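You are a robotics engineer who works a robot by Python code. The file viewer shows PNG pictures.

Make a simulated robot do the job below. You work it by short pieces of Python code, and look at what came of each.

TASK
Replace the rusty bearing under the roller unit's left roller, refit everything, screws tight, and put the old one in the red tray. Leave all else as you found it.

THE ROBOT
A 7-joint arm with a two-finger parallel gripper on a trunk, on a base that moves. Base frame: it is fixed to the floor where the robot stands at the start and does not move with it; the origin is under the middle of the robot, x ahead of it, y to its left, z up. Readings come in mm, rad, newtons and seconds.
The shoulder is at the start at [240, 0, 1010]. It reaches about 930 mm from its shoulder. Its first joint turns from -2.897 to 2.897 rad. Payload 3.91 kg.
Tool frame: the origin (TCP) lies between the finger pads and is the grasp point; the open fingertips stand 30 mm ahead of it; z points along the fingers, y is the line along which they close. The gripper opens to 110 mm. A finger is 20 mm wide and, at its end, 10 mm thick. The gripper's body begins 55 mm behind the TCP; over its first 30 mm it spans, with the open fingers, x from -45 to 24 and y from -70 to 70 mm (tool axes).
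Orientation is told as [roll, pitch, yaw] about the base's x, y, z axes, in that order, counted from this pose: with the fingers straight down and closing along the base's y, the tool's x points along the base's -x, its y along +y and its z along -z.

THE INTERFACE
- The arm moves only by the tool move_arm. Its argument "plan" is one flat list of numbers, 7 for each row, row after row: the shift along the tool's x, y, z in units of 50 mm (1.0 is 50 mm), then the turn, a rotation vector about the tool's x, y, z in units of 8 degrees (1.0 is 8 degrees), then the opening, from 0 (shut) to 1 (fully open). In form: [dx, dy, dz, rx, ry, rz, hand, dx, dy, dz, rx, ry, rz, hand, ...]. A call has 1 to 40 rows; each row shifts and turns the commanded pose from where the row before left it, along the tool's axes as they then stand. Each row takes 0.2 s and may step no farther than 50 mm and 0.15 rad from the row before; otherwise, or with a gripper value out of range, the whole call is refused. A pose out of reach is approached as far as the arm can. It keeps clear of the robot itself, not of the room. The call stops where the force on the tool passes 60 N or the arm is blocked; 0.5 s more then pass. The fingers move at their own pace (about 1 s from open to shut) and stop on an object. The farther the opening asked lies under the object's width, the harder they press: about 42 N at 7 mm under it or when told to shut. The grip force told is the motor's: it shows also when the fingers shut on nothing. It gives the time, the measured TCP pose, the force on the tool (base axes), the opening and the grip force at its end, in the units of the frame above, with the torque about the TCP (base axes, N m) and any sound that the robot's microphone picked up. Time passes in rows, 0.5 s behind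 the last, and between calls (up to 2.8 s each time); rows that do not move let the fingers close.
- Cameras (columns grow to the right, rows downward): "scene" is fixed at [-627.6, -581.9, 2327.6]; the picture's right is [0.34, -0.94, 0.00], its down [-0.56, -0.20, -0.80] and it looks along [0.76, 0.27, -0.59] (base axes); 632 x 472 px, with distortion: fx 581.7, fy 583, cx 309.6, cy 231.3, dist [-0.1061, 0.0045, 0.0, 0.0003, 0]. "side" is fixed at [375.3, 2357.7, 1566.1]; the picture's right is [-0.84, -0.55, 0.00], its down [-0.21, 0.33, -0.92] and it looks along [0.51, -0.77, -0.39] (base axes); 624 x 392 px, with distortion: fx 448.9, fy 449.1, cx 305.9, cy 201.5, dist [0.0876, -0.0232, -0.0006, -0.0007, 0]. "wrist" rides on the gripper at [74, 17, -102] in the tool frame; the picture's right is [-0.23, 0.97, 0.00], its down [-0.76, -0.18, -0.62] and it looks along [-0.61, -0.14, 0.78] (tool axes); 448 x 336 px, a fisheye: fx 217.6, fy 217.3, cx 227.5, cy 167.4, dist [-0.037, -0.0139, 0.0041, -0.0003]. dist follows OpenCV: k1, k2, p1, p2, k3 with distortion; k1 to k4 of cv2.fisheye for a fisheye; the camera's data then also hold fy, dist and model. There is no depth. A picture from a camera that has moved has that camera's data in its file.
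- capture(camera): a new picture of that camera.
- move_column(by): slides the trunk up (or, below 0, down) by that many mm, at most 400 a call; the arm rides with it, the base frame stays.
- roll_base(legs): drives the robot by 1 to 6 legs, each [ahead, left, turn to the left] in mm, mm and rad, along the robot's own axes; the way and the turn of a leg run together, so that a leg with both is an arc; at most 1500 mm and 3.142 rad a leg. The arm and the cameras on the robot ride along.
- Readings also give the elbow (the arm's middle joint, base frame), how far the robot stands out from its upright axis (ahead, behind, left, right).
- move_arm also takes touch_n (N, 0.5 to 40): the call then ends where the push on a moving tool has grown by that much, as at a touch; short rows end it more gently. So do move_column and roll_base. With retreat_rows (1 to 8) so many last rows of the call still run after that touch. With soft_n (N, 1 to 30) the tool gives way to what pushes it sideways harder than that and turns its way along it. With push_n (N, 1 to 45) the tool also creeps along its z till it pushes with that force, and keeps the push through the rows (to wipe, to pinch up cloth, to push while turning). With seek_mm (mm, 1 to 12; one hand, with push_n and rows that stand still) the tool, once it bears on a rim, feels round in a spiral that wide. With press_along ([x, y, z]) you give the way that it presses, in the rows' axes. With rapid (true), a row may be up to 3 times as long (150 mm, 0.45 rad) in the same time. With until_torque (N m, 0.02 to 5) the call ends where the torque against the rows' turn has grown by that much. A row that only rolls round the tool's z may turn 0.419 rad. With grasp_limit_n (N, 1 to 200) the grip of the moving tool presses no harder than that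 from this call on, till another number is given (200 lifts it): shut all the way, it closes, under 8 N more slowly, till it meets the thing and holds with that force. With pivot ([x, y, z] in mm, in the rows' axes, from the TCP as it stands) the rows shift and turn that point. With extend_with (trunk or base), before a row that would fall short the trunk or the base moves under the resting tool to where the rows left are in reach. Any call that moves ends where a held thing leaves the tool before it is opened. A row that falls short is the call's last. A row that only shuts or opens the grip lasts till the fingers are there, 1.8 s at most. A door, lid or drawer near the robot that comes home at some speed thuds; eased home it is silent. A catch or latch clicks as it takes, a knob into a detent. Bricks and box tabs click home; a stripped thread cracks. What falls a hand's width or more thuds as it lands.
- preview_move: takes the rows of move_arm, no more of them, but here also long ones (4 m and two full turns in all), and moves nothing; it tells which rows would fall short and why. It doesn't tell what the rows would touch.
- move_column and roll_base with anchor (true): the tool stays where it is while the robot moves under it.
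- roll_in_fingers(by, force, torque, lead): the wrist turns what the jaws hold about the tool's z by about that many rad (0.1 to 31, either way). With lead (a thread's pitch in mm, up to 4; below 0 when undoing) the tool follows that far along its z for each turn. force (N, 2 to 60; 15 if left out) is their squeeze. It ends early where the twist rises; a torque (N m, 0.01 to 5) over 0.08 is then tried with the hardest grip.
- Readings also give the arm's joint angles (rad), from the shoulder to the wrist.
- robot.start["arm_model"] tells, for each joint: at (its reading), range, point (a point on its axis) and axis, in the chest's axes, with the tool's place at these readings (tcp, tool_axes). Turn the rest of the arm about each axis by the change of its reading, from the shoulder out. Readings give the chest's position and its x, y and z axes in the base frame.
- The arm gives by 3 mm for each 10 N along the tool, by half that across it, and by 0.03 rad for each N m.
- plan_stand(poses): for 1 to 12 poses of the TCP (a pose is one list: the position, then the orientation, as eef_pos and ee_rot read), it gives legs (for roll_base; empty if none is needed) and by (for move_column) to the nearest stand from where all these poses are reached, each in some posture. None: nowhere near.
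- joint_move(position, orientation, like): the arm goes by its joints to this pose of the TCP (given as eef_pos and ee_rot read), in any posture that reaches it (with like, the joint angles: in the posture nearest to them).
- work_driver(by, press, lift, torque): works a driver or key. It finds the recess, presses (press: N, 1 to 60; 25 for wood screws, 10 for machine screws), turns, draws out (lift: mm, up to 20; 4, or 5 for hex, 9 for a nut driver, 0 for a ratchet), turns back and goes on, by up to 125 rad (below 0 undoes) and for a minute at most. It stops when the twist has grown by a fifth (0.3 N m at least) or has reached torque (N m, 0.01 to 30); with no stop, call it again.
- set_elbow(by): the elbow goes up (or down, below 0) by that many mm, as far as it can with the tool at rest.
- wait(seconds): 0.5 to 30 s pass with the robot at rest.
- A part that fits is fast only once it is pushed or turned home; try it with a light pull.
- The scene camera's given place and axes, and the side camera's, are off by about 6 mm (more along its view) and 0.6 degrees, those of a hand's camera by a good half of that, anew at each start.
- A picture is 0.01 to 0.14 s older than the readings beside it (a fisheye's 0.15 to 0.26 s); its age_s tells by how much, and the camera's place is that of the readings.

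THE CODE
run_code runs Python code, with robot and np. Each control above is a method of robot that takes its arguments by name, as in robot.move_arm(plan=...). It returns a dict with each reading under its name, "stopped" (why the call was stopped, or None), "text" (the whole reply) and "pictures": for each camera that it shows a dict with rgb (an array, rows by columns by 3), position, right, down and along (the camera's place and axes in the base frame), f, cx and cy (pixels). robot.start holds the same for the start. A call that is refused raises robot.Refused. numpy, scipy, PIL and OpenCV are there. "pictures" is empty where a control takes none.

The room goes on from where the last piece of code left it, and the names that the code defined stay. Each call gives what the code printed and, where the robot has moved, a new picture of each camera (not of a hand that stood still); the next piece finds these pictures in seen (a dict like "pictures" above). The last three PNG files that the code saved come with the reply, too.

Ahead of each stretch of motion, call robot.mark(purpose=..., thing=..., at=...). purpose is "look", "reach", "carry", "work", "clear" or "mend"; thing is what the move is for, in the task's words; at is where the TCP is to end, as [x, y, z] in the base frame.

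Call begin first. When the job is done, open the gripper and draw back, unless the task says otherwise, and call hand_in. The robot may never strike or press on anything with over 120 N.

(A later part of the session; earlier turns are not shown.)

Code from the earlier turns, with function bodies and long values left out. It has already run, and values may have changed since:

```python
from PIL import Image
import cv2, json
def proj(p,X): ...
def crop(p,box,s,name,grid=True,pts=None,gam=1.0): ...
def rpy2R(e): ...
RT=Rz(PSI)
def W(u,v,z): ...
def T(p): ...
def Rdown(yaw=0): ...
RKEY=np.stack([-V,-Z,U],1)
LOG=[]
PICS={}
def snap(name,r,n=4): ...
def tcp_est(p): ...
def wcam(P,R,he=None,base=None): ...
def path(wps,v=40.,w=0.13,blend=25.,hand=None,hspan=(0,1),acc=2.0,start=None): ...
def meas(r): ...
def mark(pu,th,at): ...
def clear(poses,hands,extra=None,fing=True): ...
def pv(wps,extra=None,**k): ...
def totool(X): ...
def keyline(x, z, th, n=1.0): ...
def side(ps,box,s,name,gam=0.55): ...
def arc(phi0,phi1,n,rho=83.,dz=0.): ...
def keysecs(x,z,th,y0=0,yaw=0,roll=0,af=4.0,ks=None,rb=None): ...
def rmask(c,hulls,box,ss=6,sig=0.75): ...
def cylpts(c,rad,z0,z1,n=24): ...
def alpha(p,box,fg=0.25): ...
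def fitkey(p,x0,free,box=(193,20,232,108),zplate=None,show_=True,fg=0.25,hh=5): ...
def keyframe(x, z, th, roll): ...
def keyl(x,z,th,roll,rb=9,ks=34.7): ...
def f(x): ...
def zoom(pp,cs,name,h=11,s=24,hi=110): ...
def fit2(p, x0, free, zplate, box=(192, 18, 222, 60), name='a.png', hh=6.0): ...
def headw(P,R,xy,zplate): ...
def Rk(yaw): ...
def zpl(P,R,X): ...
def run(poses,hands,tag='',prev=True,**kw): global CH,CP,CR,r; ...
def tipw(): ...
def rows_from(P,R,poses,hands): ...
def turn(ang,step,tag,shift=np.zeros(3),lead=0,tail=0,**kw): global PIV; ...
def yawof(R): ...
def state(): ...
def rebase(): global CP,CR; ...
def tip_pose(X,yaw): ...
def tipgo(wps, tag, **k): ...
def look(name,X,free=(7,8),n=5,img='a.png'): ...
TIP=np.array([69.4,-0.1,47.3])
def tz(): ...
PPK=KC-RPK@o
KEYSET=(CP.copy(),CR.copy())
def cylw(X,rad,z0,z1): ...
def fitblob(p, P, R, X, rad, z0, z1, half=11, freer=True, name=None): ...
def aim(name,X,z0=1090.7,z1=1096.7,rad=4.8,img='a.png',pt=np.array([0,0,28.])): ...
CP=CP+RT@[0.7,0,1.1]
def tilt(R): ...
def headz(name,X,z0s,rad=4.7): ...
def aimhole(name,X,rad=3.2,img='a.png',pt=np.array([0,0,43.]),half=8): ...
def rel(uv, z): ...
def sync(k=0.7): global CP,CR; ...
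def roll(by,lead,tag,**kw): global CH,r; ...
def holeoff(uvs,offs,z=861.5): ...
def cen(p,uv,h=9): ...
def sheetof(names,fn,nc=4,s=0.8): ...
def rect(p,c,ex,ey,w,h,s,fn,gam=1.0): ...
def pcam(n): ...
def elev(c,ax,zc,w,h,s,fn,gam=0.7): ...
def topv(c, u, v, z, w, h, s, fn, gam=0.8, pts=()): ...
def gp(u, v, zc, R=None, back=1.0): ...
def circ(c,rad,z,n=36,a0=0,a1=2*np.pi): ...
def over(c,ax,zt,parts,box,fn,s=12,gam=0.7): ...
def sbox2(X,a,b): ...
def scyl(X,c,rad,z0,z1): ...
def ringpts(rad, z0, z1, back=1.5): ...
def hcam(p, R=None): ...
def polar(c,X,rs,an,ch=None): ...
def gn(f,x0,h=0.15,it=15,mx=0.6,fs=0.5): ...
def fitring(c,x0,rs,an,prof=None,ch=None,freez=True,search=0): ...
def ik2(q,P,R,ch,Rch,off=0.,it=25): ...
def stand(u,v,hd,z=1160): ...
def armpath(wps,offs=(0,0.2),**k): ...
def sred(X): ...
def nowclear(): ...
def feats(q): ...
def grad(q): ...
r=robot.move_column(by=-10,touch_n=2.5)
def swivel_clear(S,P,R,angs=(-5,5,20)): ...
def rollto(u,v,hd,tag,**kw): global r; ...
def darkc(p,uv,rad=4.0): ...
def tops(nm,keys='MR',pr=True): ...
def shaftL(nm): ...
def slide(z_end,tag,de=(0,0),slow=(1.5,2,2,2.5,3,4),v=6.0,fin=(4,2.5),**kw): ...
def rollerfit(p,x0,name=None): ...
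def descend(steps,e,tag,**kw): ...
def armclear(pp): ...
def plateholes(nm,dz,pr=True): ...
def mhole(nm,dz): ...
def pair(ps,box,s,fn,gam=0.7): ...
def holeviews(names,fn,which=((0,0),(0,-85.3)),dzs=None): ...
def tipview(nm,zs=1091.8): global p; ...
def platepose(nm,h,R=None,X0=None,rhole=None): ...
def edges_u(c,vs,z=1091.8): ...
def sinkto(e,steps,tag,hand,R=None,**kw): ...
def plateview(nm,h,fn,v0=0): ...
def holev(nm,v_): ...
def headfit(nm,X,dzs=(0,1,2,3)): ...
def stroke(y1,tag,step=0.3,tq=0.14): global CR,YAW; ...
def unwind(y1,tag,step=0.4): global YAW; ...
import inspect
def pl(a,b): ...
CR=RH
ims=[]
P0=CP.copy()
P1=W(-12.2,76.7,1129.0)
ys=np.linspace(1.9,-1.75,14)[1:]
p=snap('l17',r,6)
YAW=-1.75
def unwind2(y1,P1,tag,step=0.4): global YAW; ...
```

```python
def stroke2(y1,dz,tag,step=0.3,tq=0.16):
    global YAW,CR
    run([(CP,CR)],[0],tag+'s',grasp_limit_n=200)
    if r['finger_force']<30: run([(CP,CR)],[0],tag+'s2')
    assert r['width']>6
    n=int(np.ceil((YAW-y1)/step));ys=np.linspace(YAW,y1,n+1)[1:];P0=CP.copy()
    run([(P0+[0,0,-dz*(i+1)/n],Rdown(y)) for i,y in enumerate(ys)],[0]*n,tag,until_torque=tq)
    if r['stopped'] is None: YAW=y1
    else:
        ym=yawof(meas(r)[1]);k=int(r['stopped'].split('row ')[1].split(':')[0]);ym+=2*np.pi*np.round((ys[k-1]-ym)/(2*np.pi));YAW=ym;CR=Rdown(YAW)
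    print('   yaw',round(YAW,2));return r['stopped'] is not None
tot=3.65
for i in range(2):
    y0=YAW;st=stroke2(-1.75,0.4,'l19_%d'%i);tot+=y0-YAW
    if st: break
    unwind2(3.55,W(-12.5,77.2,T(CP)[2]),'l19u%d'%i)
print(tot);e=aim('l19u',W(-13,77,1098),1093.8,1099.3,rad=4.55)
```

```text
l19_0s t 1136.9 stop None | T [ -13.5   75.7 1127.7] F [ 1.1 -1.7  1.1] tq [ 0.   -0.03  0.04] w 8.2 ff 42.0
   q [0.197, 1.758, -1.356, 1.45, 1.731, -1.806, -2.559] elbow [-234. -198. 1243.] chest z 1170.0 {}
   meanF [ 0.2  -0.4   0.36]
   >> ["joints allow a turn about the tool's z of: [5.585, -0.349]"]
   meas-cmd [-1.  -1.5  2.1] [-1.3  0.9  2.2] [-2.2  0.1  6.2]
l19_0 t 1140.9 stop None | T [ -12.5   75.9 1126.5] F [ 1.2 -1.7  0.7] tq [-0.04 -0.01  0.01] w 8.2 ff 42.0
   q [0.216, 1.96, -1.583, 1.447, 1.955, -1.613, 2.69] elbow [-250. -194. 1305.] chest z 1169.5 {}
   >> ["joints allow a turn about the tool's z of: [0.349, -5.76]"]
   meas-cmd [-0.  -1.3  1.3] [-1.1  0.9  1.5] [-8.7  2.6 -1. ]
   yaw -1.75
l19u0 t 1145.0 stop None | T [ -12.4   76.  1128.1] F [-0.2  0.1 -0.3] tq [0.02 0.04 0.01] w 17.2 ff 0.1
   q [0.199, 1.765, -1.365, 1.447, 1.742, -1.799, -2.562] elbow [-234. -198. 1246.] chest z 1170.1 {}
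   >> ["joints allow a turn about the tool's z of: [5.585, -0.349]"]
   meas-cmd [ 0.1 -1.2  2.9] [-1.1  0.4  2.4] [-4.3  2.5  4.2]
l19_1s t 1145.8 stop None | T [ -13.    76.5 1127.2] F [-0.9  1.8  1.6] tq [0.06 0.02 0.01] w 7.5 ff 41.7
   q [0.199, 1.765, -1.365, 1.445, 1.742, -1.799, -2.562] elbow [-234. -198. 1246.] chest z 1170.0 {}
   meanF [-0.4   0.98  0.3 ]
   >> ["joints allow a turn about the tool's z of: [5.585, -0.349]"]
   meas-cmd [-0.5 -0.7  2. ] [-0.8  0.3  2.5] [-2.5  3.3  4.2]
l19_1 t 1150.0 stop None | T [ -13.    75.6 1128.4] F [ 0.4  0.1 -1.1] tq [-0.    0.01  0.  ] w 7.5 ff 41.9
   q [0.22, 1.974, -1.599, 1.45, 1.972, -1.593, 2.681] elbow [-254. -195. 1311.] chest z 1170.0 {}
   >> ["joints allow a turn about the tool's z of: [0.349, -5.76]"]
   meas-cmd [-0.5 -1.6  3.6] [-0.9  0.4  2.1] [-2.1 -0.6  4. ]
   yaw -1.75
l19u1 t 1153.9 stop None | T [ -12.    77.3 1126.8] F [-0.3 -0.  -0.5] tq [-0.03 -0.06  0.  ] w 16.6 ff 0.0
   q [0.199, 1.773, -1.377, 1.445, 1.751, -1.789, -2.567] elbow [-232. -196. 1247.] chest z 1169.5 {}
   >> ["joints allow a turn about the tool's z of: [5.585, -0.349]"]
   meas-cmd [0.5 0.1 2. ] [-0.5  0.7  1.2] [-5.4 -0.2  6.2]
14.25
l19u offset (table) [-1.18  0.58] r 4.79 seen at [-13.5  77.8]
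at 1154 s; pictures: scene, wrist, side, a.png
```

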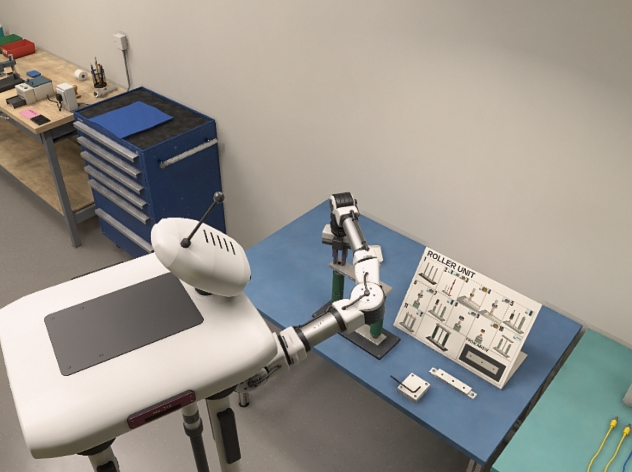

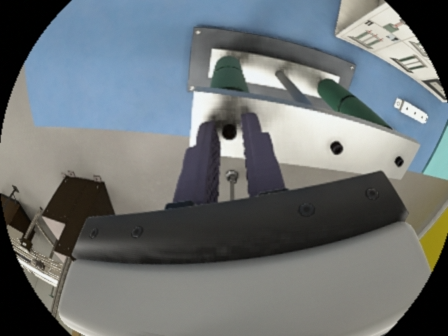

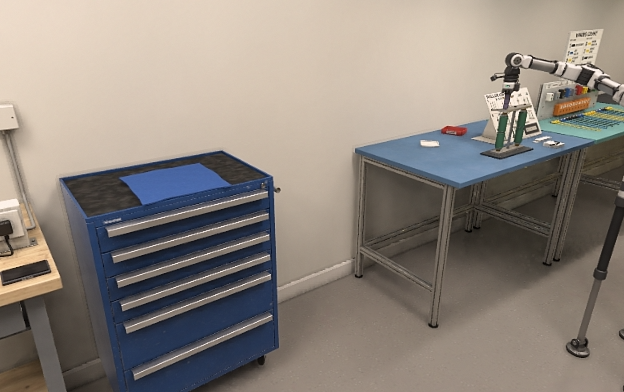

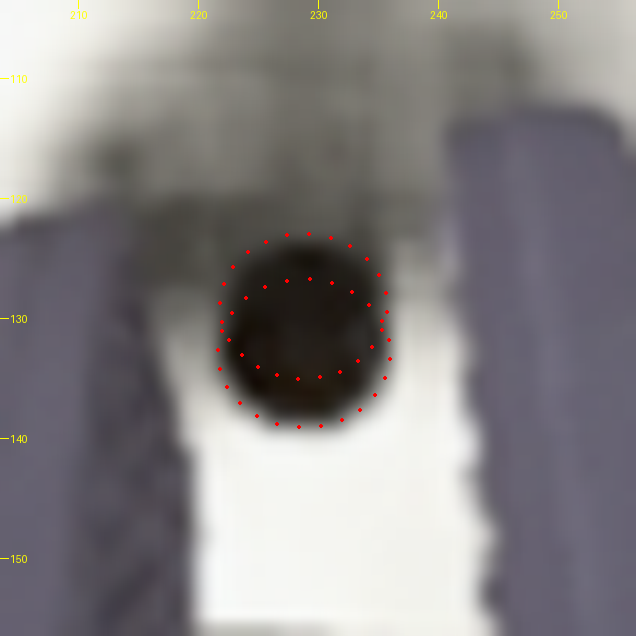

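```python
CP=CP+[0,0,1.9];print(T(CP))
run([(CP+[0,0,-1.6]+RT@np.array([-0.4,0.3,0]),CR)],[12],'l20')
for i in range(2):
    y0=YAW;st=stroke2(-1.75,0.25,'l20_%d'%i);tot+=y0-YAW
    if st: break
    unwind2(3.55,CP.copy(),'l20u%d'%i)
print(tot);e=aim('l20u',W(-13,77,1098),1092.5,1098,rad=4.55)
```

```text
[ -12.5   77.2 1126.7]
l20 t 1154.8 stop None | T [ -11.9   76.  1125.5] F [-0.4  0.3 -0.3] tq [-0.02  0.    0.  ] w 11.7 ff 0.1
   q [0.199, 1.77, -1.377, 1.447, 1.749, -1.787, -2.562] elbow [-232. -196. 1247.] chest z 1169.5 {}
   >> ["joints allow a turn about the tool's z of: [5.585, -0.349]"]
   meas-cmd [ 1.  -1.5  0.4] [-0.3  1.1 -0.5] [-4.1 -0.7  3.2]
l20_0s t 1155.6 stop None | T [ -12.    75.9 1125.4] F [ 0.3 -0.8  0.6] tq [0.03 0.01 0.  ] w 8.3 ff 42.1
   q [0.199, 1.77, -1.377, 1.447, 1.747, -1.787, -2.56] elbow [-233. -197. 1246.] chest z 1169.6 {}
   meanF [-0.04 -0.22 -0.08]
   >> ["joints allow a turn about the tool's z of: [5.585, -0.349]"]
   meas-cmd [ 0.9 -1.6  0.3] [ 0.1  0.9 -0.4] [-4.1 -0.7  3.2]
l20_0 t 1160.1 stop None | T [ -12.4   78.2 1123.2] F [-0.5 -0.6 -2.8] tq [-0.01 -0.04  0.01] w 8.3 ff 42.1
   q [0.215, 1.934, -1.562, 1.445, 1.934, -1.628, 2.69] elbow [-249. -195. 1299.] chest z 1169.6 {}
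   >> ["joints allow a turn about the tool's z of: [0.349, -5.76]"]
   meas-cmd [ 0.5  0.7 -1.6] [-0.2  1.4 -1. ] [-2.1  5.4  7. ]
   yaw -1.75
l20u0 t 1164.8 stop None | T [ -13.3   75.1 1124.7] F [-0.6 -0.1 -0.2] tq [-0.   -0.02  0.03] w 17.3 ff 0.1
   q [0.199, 1.763, -1.36, 1.447, 1.738, -1.803, -2.56] elbow [-232. -196. 1243.] chest z 1167.2 {}
   >> ["joints allow a turn about the tool's z of: [5.585, -0.349]"]
   meas-cmd [-0.4 -2.4 -0.1] [ 0.5 -1.2  0.9] [-3.5  0.6  1.2]
l20_1s t 1165.6 stop None | T [ -13.5   75.6 1124.7] F [-0.6  0.5  0.1] tq [ 0.02 -0.    0.08] w 8.2 ff 42.5
   q [0.199, 1.763, -1.36, 1.447, 1.74, -1.803, -2.56] elbow [-234. -196. 1242.] chest z 1167.2 {}
   meanF [-0.29  0.51 -0.24]
   >> ["joints allow a turn about the tool's z of: [5.585, -0.349]"]
   meas-cmd [-0.6 -1.9 -0.1] [ 0.2 -0.8  0.9] [-3.5  0.6  3.2]
l20_1 t 1169.7 stop None | T [ -13.2   76.7 1125.3] F [0.  0.2 0.8] tq [0.1  0.11 0.02] w 8.2 ff 41.3
   q [0.218, 1.937, -1.56, 1.449, 1.932, -1.628, 2.695] elbow [-247. -195. 1299.] chest z 1168.5 {}
   >> ["joints allow a turn about the tool's z of: [0.349, -5.76]"]
   meas-cmd [-0.3 -0.8  0.7] [-0.  -0.9 -0.2] [-4.2  4.8  5. ]
   yaw -1.75
l20u1 t 1173.5 stop None | T [ -13.5   76.  1124.9] F [ 0.8 -0.7  0.1] tq [ 0.   -0.01  0.02] w 17.1 ff 0.1
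   q [0.197, 1.754, -1.358, 1.452, 1.731, -1.805, -2.559] elbow [-233. -198. 1244.] chest z 1168.9 {}
   >> ["joints allow a turn about the tool's z of: [5.585, -0.349]"]
   meas-cmd [-0.6 -1.5  0.3] [-1.3  0.1 -0.4] [-5.  -1.1  4.2]
24.85
l20u offset (table) [1.17 0.69] r 4.69 seen at [-12.7  77.3]
at 1174 s; pictures: scene, wrist, side, a.png
```

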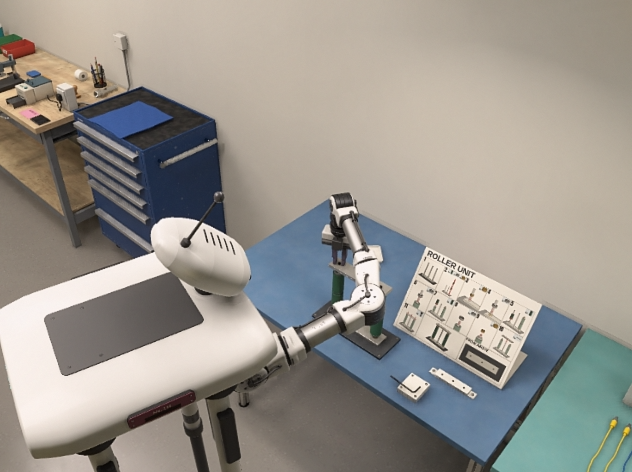

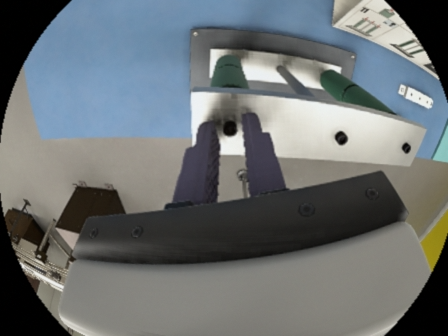

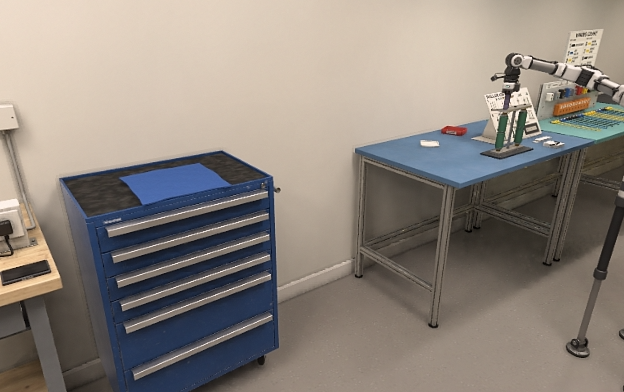

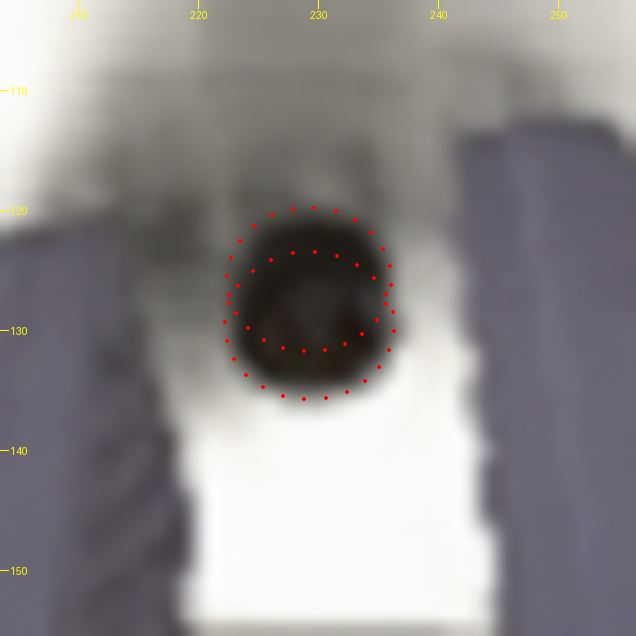

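```python
y0=YAW;st=stroke2(-1.75,0.2,'l21',tq=0.18);tot+=y0-YAW;print(tot,st)
```

```text
l21s t 1174.3 stop None | T [ -13.6   75.7 1125.1] F [ 0.5 -1.8  0.3] tq [-0.02 -0.01  0.  ] w 7.5 ff 42.1
   q [0.199, 1.754, -1.358, 1.452, 1.731, -1.805, -2.557] elbow [-233. -197. 1245.] chest z 1168.9 {}
   meanF [-0.18 -0.52  0.22]
   >> ["joints allow a turn about the tool's z of: [5.585, -0.349]"]
   meas-cmd [-0.7 -1.8  0.5] [-1.  -1.1 -0.3] [-5.  -1.1  3.2]
l21 t 1175.8 stop stopped in row 5: the torque grew by the amount asked; the commanded pose is now the measured one | T [ -13.3   76.2 1125. ] F [ 1.4  0.  -0.1] tq [ 0.02 -0.01 -0.1 ] w 7.4 ff 42.2
   q [0.215, 1.852, -1.466, 1.45, 1.843, -1.703, -1.456] elbow [-242. -198. 1275.] chest z 1168.9 {}
   >> ["joints allow a turn about the tool's z of: [4.538, -1.571]", 'stopped in row 5: the torque grew by the amount asked; the commanded pose is now the measured one']
   meas-cmd [-0.4 -1.3  0.4] [-0.5  0.1 -0.1] [ 2.   2.3 -0.1]
   yaw 2.43
25.969 True
at 1176 s; pictures: scene, wrist, side
```

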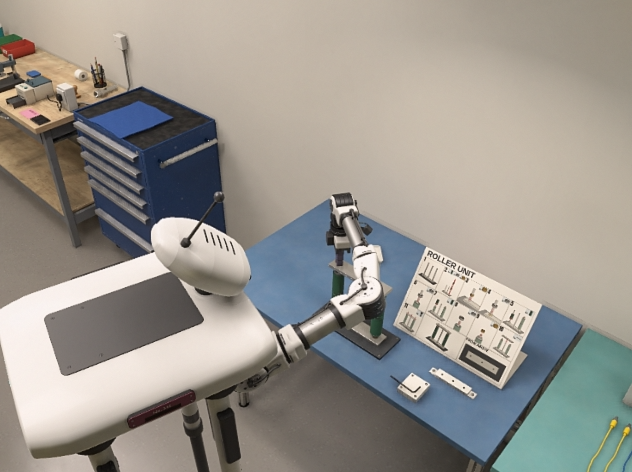

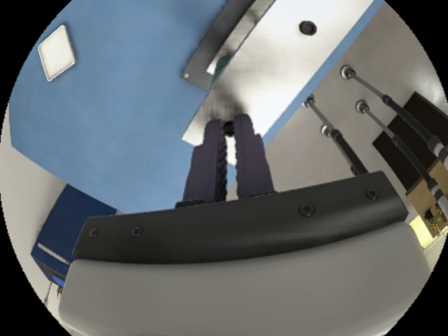

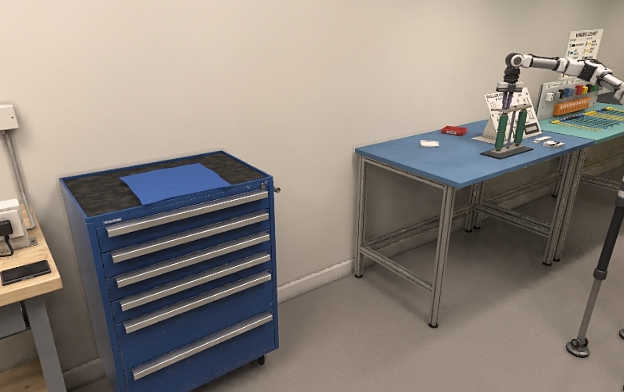

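```python
y0=YAW;P0=CP.copy()
ps=[(P0,Rdown(y0-0.1*k)) for k in range(1,7)];ps+=[ps[-1]]*2
run(ps,[0]*len(ps),'l22',until_torque=0.38)
print(yawof(meas(r)[1]))
```

```text
l22 t 1178.4 stop None | T [ -13.    76.1 1125.1] F [-1.8  0.4 -2.4] tq [ 0.03 -0.01  0.01] w 8.4 ff 41.6
   q [0.22, 1.902, -1.517, 1.449, 1.899, -1.658, -0.878] elbow [-246. -196. 1285.] chest z 1167.9 {}
   meanF [-0.77 -0.28 -0.18]
   >> ["joints allow a turn about the tool's z of: [4.014, -2.094]"]
   meas-cmd [-0.1 -1.4  0.5] [-1.  -0.6  0.5] [5.8 1.6 6. ]
1.837
at 1178 s; pictures: scene, wrist, side
```

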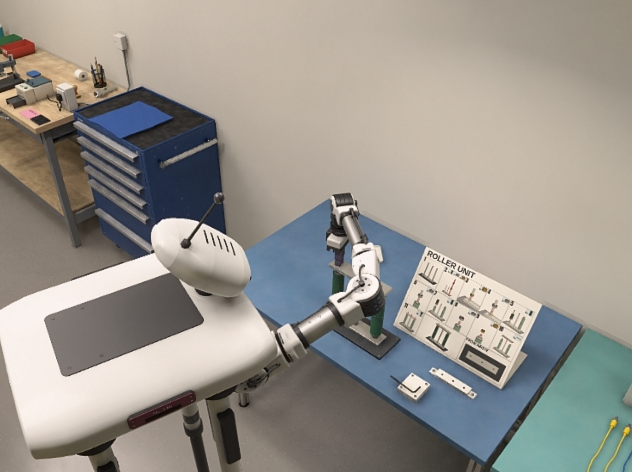

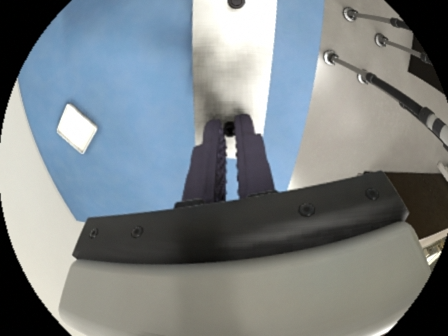

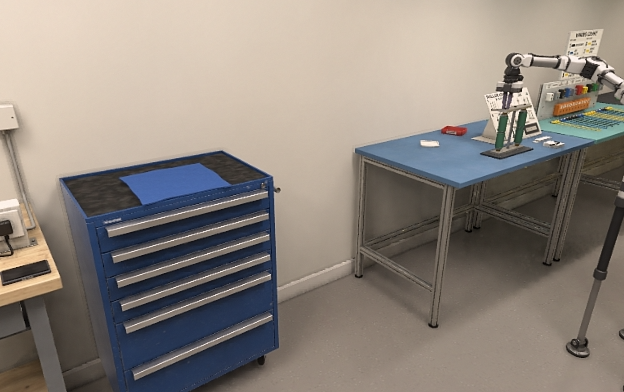

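```python
YAW=yawof(CR);tot+=0.6
n=15;ys=np.linspace(YAW,-1.75,n+1)[1:];P0=CP.copy()
run([(P0,Rdown(y)) for y in ys]+[(P0,Rdown(ys[-1]))]*2,[0]*(n+2),'l23',until_torque=0.3)
print(yawof(meas(r)[1]))
```

```text
l23 t 1182.6 stop stopped in row 14: the held thing left the tool; the commanded pose is now the measured one | T [ -14.5   78.1 1129.5] F [ 0.6 -0.5 -0.4] tq [-0.01  0.01  0.03] w 0.1 ff 31.0
   q [0.213, 1.913, -1.525, 1.44, 1.909, -1.665, 2.236] elbow [-247. -194. 1291.] chest z 1170.0 {}
   >> ["joints allow a turn about the tool's z of: [0.873, -5.236]", 'stopped in row 14: the held thing left the tool; the commanded pose is now the measured one']
   meas-cmd [-1.6  0.6  4.9] [-0.4 -0.8  5.3] [-3.2  7.4  1.5]
-1.283
at 1183 s; pictures: scene, wrist, side
```

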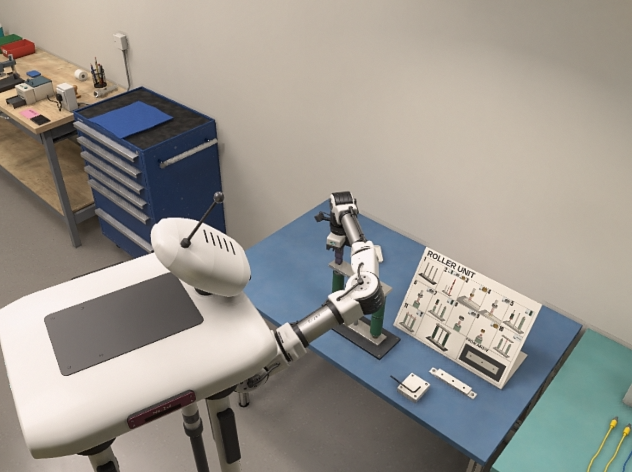

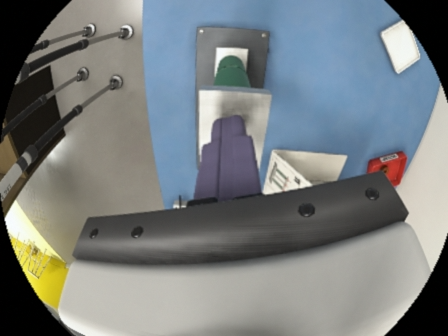

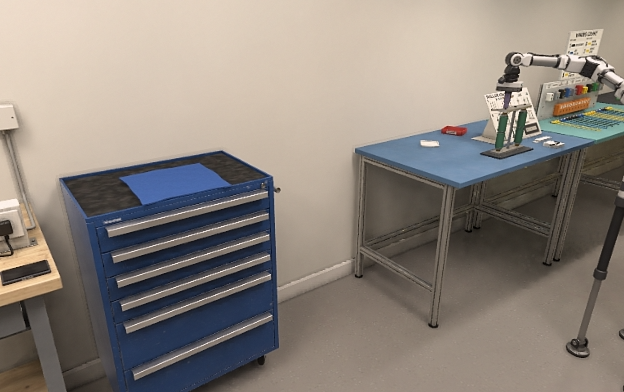

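```python
rebase();YAW=yawof(CR);print(YAW,T(CP))
tg=W(-25,40,1165)
mark('clear','left screw',tg)
P0=CP.copy();R0_=CR.copy()
n=9;ys=np.linspace(YAW,0.3,n+3)[1:]
ps,hs=path([(P0+[0,0,18],Rdown(YAW+0.25)),(W(-20,55,1162),Rdown(-0.3)),(tg,Rdown(0.15))],v=20,w=0.135,acc=2,hand=14,hspan=(0,0.3))
print(len(ps),clear(ps,hs))
run(ps,hs,'l24')
p=snap('l24',r,8)
c_=wcam(tcp_est(p),p['Rt'])
print(proj(c_,np.array([W(-13.3,v,1095) for v in (77,-7.8,-93)])))
```

```text
-1.283 [ -13.9    77.37 1129.66]
13 {'M': (53.9, 12), 'L': (14.9, 0), 'top': (9.9, 0)}
l24 t 1185.6 stop None | T [ -24.1   41.9 1166.6] F [ 0.5 -0.7 -0.8] tq [-0.04  0.01 -0.02] w 13.7 ff 0.1
   q [0.295, 1.864, -1.356, 1.473, 1.854, -1.799, 0.798] elbow [-257. -221. 1280.] chest z 1168.2 {}
   >> ["joints allow a turn about the tool's z of: [2.269, -3.84]"]
   meas-cmd [0.9 1.9 1.6] [0.1 2.9 2.2] [ 5.1 -0.2  1. ]
[[270.2  115.38]
 [175.47 122.77]
 [100.07 133.94]]
at 1186 s; pictures: scene, wrist, side
```

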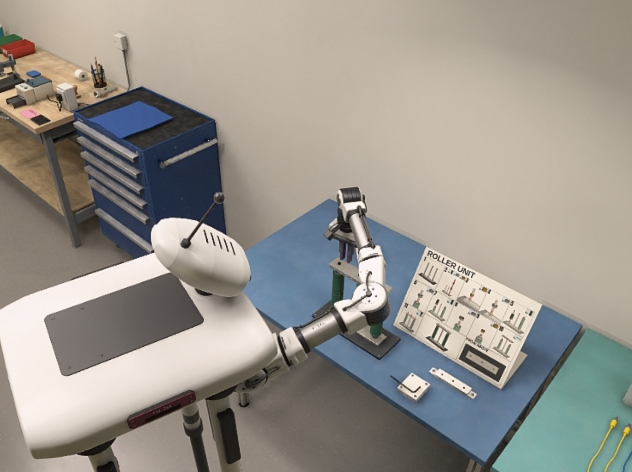

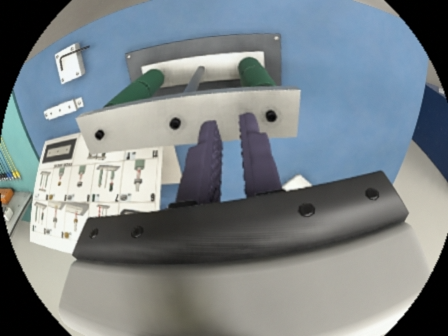

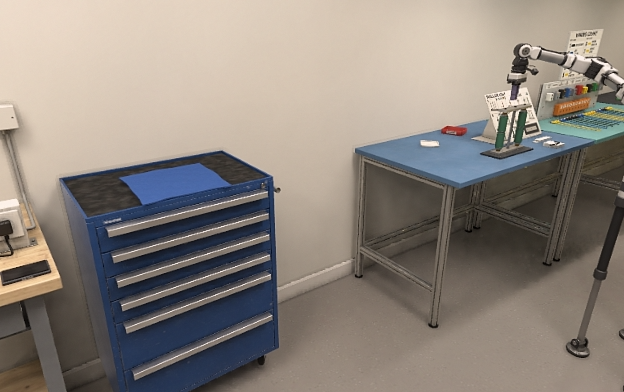

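```python
P=tcp_est(p)
for nm,v in (('L',77),('M',-7.8),('R',-93)):
    Y,rr=fitblob(p,P,p['Rt'],W(-13.3,v,1095),4.55,1091.8,1097.3,freer=False,half=10,name=nm+'.png');print(nm,T(Y).round(2))
Image.fromarray(np.hstack([np.array(Image.open(n+'.png').resize((400,400))) for n in 'RML'])).save('a.png')
crop(p,(70,75,310,165),5,'b.png',gam=0.8)
print(RKEY.round(2),(RKEY.T@RT).round(2),T(KEYSET[0]),T(PPK))
```

```text
L [ -12.74   77.42 1095.  ]
M [ -12.83   -8.66 1095.  ]
R [ -12.83  -94.67 1095.  ]
[[-0.37 -0.    0.93]
 [-0.93 -0.   -0.37]
 [-0.   -1.   -0.  ]] [[ 0. -1.  0.]
 [ 0.  0. -1.]
 [ 1. -0.  0.]] [-134.04 -257.45  871.72] [-132.04 -257.45  871.3 ]
at 1186 s; pictures: R.png, a.png, b.png
```

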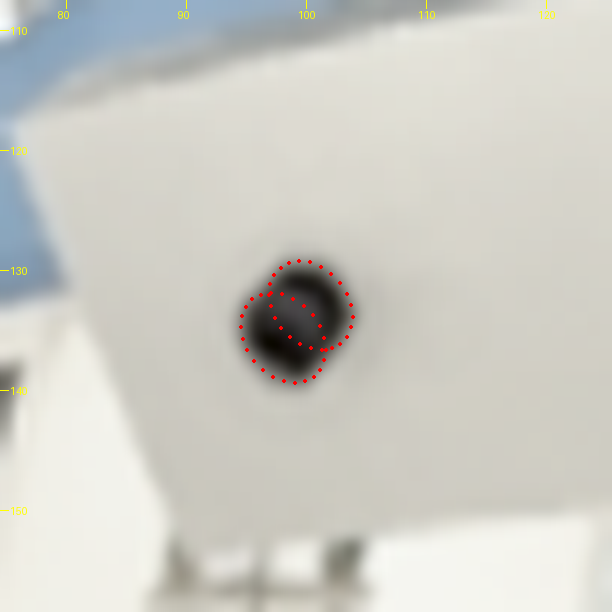

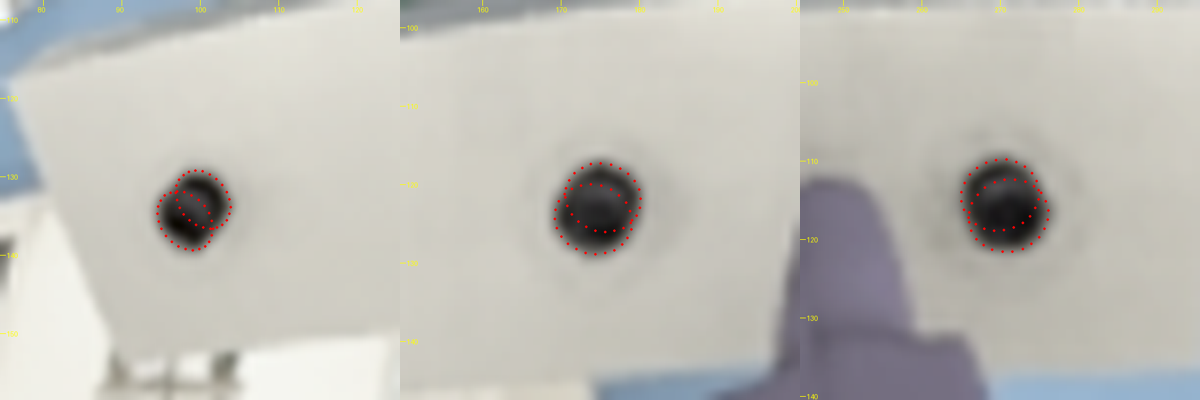

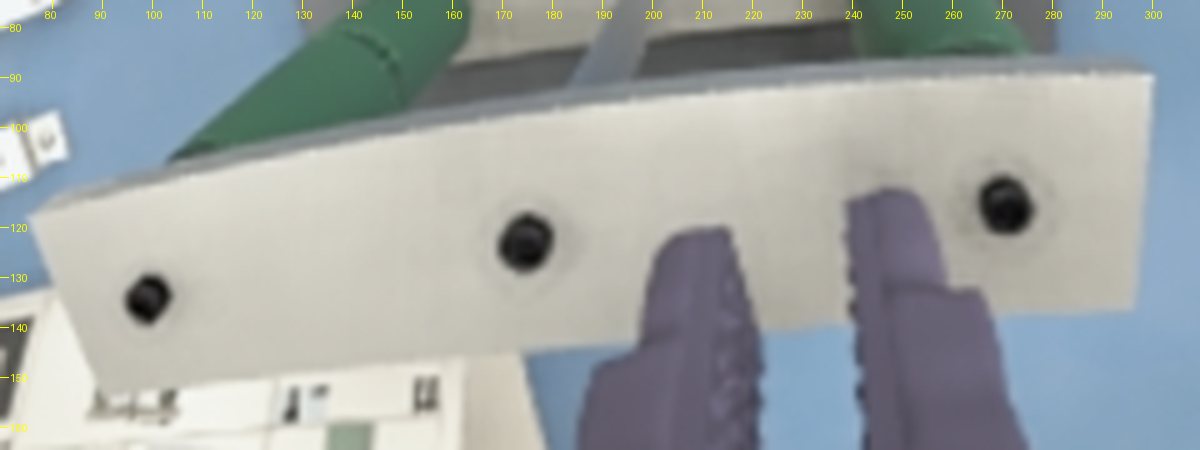

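```python
for i in range(26,65):
    t,d=LOG[i];R=rpy2R(d['ee_rot']);F=np.array(d.get('mean force',d['force']));tq=np.array(d['wrist_torque'])
    tt=tq-np.cross(R@TIP/1000,F)
    print(i,t,'yaw %.2f'%yawof(R),'tipz %.1f'%(np.array(d['eef_pos'])+R@TIP)[2],'Ftool',(R.T@F).round(1),'tq tool',(R.T@tq).round(2),'tz %.2f'%tt[2],d['width'],d['finger_force'],'mean' if 'mean force' in d else '')
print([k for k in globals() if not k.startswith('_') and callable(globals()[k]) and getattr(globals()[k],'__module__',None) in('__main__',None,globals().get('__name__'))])
```

```text
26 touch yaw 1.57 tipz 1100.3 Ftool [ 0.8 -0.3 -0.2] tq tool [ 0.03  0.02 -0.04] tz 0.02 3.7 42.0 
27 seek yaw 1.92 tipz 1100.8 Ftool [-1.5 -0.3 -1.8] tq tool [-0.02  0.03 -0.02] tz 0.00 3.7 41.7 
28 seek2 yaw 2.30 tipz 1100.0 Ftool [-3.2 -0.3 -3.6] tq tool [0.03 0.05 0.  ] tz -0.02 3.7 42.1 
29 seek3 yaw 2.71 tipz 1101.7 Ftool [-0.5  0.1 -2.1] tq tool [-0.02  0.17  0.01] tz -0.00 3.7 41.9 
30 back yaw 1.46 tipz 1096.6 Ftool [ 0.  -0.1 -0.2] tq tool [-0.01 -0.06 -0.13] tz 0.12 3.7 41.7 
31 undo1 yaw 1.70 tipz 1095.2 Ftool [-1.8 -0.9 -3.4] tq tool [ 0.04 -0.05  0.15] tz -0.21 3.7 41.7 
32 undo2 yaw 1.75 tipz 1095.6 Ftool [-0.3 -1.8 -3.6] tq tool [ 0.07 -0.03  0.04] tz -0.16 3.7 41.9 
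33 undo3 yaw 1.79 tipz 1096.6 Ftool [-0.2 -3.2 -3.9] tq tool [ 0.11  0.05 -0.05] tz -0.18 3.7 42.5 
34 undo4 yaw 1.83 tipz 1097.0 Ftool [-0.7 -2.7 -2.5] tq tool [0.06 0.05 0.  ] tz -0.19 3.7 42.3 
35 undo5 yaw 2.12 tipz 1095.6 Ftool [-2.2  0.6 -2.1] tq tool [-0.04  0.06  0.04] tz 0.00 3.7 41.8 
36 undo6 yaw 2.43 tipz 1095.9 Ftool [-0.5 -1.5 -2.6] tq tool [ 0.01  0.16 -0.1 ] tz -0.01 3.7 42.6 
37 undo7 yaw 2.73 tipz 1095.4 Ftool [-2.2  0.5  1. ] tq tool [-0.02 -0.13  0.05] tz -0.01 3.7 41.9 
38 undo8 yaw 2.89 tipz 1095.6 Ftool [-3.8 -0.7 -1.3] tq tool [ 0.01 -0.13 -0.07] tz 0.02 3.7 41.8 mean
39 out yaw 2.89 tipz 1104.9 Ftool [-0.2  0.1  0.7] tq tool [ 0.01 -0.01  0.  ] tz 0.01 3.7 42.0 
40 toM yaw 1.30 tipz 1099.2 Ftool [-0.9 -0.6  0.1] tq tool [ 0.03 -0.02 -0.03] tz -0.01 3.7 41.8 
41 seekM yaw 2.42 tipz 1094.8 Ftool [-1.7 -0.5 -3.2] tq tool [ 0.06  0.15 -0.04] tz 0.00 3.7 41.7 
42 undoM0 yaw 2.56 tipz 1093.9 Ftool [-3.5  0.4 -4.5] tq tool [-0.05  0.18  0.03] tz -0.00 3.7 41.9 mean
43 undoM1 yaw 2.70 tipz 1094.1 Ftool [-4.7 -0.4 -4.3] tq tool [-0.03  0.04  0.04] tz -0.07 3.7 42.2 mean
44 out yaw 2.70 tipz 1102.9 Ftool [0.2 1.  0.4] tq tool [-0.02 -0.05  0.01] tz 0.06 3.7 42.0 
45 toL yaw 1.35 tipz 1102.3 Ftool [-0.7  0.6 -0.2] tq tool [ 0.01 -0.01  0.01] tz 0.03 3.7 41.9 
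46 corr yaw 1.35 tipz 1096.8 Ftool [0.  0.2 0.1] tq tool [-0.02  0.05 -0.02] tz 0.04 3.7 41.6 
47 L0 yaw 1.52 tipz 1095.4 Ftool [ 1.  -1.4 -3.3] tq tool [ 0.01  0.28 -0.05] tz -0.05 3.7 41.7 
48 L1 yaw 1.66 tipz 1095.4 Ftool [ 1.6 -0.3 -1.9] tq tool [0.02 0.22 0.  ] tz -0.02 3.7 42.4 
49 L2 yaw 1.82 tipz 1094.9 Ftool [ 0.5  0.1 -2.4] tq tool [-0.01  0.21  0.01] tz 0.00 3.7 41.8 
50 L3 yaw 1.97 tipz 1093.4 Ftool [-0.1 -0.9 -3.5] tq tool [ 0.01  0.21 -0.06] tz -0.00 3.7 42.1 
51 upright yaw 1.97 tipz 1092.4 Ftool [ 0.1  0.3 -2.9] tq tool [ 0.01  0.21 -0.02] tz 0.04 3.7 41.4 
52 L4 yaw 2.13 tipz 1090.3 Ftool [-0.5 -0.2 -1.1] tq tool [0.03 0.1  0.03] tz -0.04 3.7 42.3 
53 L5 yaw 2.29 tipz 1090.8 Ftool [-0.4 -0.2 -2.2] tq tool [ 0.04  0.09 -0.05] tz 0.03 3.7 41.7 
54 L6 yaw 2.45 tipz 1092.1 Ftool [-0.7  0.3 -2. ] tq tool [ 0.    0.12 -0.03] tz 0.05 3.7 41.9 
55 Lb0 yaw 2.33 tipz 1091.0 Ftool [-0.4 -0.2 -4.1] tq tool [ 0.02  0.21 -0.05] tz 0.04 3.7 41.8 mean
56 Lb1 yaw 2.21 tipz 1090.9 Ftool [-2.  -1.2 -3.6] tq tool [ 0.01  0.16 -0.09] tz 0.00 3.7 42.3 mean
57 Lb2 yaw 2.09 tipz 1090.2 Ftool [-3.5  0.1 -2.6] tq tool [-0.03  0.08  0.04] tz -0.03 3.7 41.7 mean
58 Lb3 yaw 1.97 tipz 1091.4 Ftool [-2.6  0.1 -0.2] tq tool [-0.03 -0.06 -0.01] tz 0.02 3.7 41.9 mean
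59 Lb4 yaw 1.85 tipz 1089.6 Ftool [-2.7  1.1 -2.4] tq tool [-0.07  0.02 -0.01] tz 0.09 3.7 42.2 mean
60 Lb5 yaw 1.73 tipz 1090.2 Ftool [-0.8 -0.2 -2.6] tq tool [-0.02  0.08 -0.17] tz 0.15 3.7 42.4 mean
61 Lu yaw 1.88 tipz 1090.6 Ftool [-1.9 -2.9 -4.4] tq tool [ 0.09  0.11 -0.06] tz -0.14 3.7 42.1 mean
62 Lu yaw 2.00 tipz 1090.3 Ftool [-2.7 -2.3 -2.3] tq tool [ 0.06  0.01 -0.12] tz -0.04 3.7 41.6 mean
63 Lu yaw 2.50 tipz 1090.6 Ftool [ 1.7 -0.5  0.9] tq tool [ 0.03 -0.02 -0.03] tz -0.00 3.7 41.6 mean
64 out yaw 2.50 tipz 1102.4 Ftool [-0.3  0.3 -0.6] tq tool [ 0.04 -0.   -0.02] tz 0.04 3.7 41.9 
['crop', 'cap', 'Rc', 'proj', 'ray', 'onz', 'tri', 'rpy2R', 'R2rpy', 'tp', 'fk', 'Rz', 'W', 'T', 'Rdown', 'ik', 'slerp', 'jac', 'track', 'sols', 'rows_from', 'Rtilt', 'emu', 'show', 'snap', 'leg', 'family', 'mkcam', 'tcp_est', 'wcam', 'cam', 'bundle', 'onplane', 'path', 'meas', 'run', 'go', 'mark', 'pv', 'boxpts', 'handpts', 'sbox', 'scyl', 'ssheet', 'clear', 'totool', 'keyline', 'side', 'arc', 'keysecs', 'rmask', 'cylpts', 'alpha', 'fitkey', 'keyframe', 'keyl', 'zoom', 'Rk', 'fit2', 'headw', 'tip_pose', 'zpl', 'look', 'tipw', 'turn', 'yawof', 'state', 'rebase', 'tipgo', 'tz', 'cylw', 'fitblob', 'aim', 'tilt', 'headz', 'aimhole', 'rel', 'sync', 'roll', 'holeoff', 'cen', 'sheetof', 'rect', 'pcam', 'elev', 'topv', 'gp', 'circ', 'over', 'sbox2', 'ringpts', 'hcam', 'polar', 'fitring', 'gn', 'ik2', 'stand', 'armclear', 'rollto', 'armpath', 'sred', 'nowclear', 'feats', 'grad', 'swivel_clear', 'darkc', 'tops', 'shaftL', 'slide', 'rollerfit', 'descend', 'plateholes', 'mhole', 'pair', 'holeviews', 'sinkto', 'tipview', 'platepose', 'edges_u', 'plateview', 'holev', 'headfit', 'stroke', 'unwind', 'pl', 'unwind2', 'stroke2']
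at 1186 s; pictures: none, as the robot has not moved
```

```python
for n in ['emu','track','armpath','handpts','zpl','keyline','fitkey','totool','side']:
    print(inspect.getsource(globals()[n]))
for i in list(range(2,7))+list(range(16,24))+list(range(64,71)):
    t,d=LOG[i];print(t,d['joint angles'],T(d['elbow']).round(),d['chest position'][2],d['robot x, y, heading'])
```

```text
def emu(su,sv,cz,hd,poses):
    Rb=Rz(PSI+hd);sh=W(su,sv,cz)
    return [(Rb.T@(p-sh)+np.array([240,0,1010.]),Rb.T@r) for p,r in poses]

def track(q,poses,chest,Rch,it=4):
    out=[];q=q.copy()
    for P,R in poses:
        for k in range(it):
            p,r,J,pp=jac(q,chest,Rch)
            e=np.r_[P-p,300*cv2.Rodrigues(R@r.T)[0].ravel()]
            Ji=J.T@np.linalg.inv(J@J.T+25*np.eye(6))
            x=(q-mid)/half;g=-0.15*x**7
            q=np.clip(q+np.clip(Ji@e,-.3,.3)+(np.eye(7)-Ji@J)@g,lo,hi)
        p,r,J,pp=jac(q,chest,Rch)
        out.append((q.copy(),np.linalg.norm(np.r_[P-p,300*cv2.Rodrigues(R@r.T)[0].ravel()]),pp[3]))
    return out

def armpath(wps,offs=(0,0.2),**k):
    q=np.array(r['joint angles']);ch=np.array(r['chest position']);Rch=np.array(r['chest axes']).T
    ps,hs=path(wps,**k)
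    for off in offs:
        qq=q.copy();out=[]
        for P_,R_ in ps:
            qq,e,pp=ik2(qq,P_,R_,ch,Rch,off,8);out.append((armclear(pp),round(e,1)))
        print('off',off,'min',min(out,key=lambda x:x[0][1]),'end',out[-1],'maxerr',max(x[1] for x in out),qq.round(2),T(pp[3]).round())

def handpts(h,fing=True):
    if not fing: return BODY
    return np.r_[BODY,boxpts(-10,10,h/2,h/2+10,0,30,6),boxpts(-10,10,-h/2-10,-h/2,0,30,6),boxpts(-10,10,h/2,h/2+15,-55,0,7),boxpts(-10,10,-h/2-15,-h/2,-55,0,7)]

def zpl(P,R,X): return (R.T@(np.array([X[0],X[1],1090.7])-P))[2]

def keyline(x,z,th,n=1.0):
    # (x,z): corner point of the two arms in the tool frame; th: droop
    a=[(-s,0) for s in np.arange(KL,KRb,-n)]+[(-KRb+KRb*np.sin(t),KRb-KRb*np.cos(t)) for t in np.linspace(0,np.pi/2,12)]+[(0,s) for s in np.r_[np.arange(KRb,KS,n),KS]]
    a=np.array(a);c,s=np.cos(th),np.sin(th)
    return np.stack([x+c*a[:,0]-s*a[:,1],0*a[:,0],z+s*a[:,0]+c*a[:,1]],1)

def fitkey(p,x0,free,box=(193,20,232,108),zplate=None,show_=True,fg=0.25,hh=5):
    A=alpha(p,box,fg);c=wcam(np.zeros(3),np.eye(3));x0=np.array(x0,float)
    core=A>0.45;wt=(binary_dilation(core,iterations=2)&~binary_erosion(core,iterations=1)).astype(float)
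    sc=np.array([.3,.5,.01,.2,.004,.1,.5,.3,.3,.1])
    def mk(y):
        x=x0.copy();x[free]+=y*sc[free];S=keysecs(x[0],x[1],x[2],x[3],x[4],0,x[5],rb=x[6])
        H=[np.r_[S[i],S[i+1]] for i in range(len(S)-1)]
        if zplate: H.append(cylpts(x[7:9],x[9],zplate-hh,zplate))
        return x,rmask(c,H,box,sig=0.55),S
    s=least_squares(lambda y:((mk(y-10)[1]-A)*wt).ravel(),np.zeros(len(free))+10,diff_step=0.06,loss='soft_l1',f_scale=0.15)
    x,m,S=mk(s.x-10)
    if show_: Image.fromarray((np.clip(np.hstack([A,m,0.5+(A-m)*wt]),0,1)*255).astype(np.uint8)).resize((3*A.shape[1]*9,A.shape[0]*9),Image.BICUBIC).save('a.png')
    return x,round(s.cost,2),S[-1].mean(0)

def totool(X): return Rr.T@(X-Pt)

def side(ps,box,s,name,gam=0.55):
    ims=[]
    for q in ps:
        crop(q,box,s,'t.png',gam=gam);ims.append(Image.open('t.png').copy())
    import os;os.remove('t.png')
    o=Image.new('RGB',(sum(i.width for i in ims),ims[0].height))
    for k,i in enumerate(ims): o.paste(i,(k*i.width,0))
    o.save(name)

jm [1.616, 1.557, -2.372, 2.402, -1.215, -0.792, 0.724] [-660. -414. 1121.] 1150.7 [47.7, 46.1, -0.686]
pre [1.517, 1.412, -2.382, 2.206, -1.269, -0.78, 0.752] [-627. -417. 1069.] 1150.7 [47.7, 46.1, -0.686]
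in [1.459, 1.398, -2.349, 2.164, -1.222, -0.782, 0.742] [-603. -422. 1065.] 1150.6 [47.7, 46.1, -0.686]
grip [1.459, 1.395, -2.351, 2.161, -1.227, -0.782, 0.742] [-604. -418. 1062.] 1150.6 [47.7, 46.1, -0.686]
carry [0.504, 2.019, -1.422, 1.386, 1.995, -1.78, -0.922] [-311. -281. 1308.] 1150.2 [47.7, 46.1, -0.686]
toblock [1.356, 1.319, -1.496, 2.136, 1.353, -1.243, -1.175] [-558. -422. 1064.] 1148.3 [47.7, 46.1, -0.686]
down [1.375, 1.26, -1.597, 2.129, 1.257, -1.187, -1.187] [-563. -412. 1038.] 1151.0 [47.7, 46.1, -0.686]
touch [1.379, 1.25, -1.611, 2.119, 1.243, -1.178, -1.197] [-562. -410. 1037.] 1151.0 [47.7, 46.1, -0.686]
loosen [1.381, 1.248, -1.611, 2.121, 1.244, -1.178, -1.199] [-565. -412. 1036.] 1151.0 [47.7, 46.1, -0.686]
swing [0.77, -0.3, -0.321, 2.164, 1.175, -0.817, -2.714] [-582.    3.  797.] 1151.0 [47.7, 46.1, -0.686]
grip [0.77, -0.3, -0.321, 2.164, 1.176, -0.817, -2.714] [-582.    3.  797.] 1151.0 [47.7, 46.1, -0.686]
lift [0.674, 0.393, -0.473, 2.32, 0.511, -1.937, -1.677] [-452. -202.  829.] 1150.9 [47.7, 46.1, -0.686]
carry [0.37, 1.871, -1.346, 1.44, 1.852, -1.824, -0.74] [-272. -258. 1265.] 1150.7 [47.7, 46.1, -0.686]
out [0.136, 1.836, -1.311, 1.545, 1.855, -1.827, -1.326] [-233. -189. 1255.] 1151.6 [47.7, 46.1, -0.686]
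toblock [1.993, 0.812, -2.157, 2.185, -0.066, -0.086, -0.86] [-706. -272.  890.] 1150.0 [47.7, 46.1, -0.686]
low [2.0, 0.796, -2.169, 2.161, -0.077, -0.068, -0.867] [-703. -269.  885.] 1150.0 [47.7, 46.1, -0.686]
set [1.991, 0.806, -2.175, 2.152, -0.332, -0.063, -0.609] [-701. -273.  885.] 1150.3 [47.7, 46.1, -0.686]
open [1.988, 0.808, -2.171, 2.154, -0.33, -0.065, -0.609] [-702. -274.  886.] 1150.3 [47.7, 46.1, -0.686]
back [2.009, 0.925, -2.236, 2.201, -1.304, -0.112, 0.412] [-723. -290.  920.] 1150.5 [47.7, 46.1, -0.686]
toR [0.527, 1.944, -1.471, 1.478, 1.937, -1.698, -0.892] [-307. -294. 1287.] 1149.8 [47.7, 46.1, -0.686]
at 1186 s; pictures: none, as the robot has not moved
```

```python
ims=[]
for nm in ['k0','k1','k2','b2','b3','c0','p0','p1','p2']:
    im=PICS[nm]['rgb'].copy();cv2.putText(im,nm,(5,20),0,0.7,(255,255,0),2);ims.append(im);print(nm,T(PICS[nm]['tcp']).round(1),PICS[nm]['width'])
Image.fromarray(np.vstack([np.hstack(ims[i:i+3]) for i in (0,3,6)])).save('a.png')
```

```text
k0 [-194.4 -250.2  929.5] 110.0
k1 [-156.8 -257.2  873.8] 13.8
k2 [-134.4 -259.8  871.7] 3.5
b2 [-127.4 -262.2  895.3] 10.9
b3 [-130.1 -257.9  872.6] 10.9
c0 [-124.6 -256.8  974.9] 3.7
p0 [-136.3 -257.   885.8] 3.7
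p1 [-135.3 -257.   873.5] 10.9
p2 [-163.  -257.7  874.7] 10.9
at 1186 s; pictures: a.png
```

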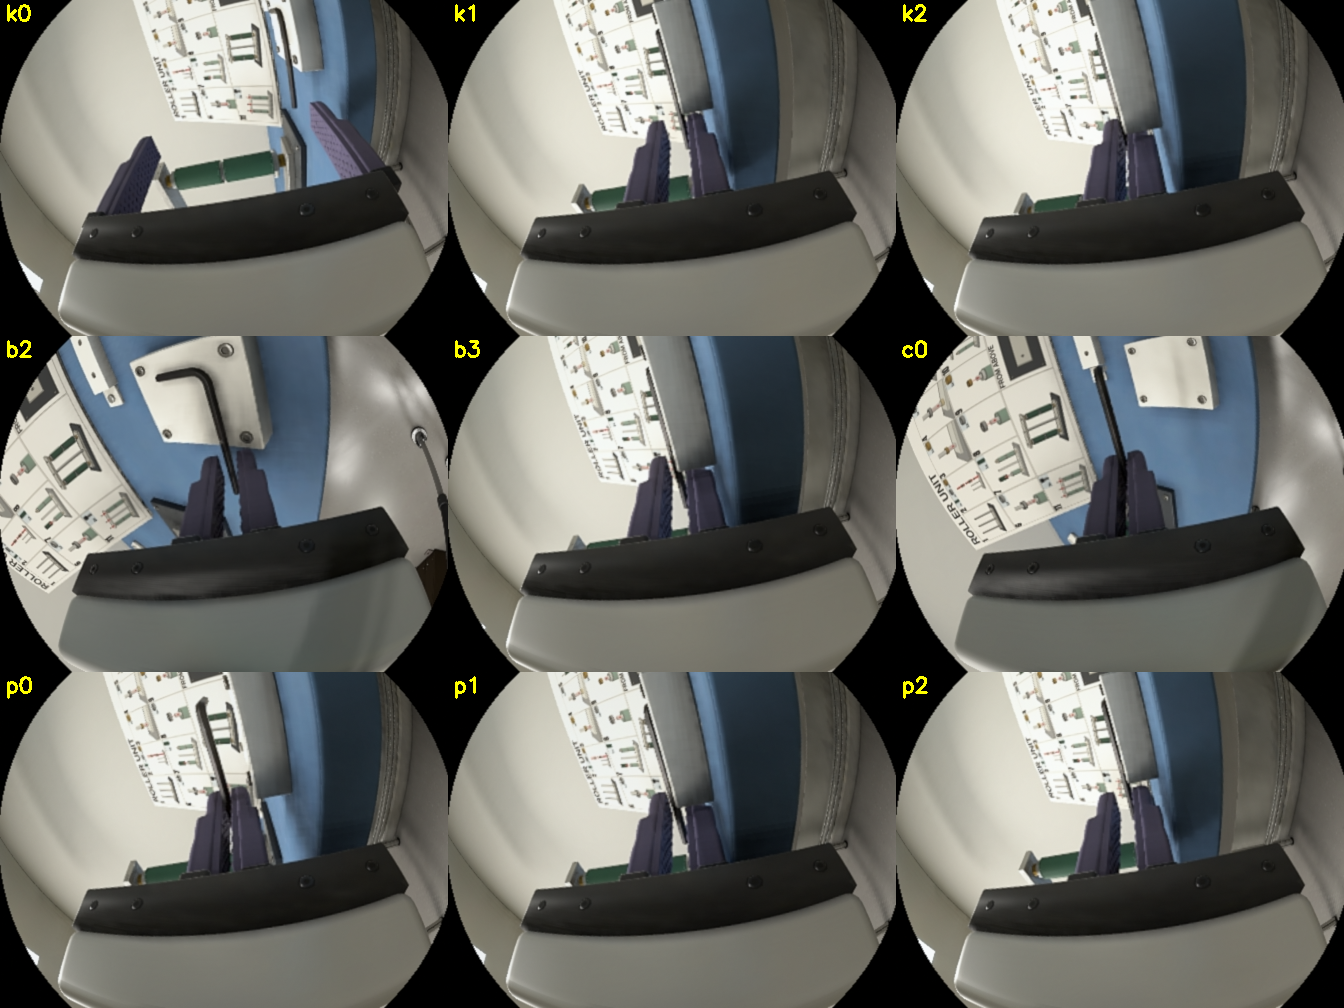

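```python
ims=[topv(pcam(n),-100,-290,871,150,110,4.5,None) for n in ['k0','w2','l10','l24']]
o=Image.new('RGB',(1350,990))
for i,im in enumerate(ims): o.paste(im,((i%2)*675,(i//2)*495))
o.save('a.png')
```

```text
at 1186 s; pictures: a.png
```

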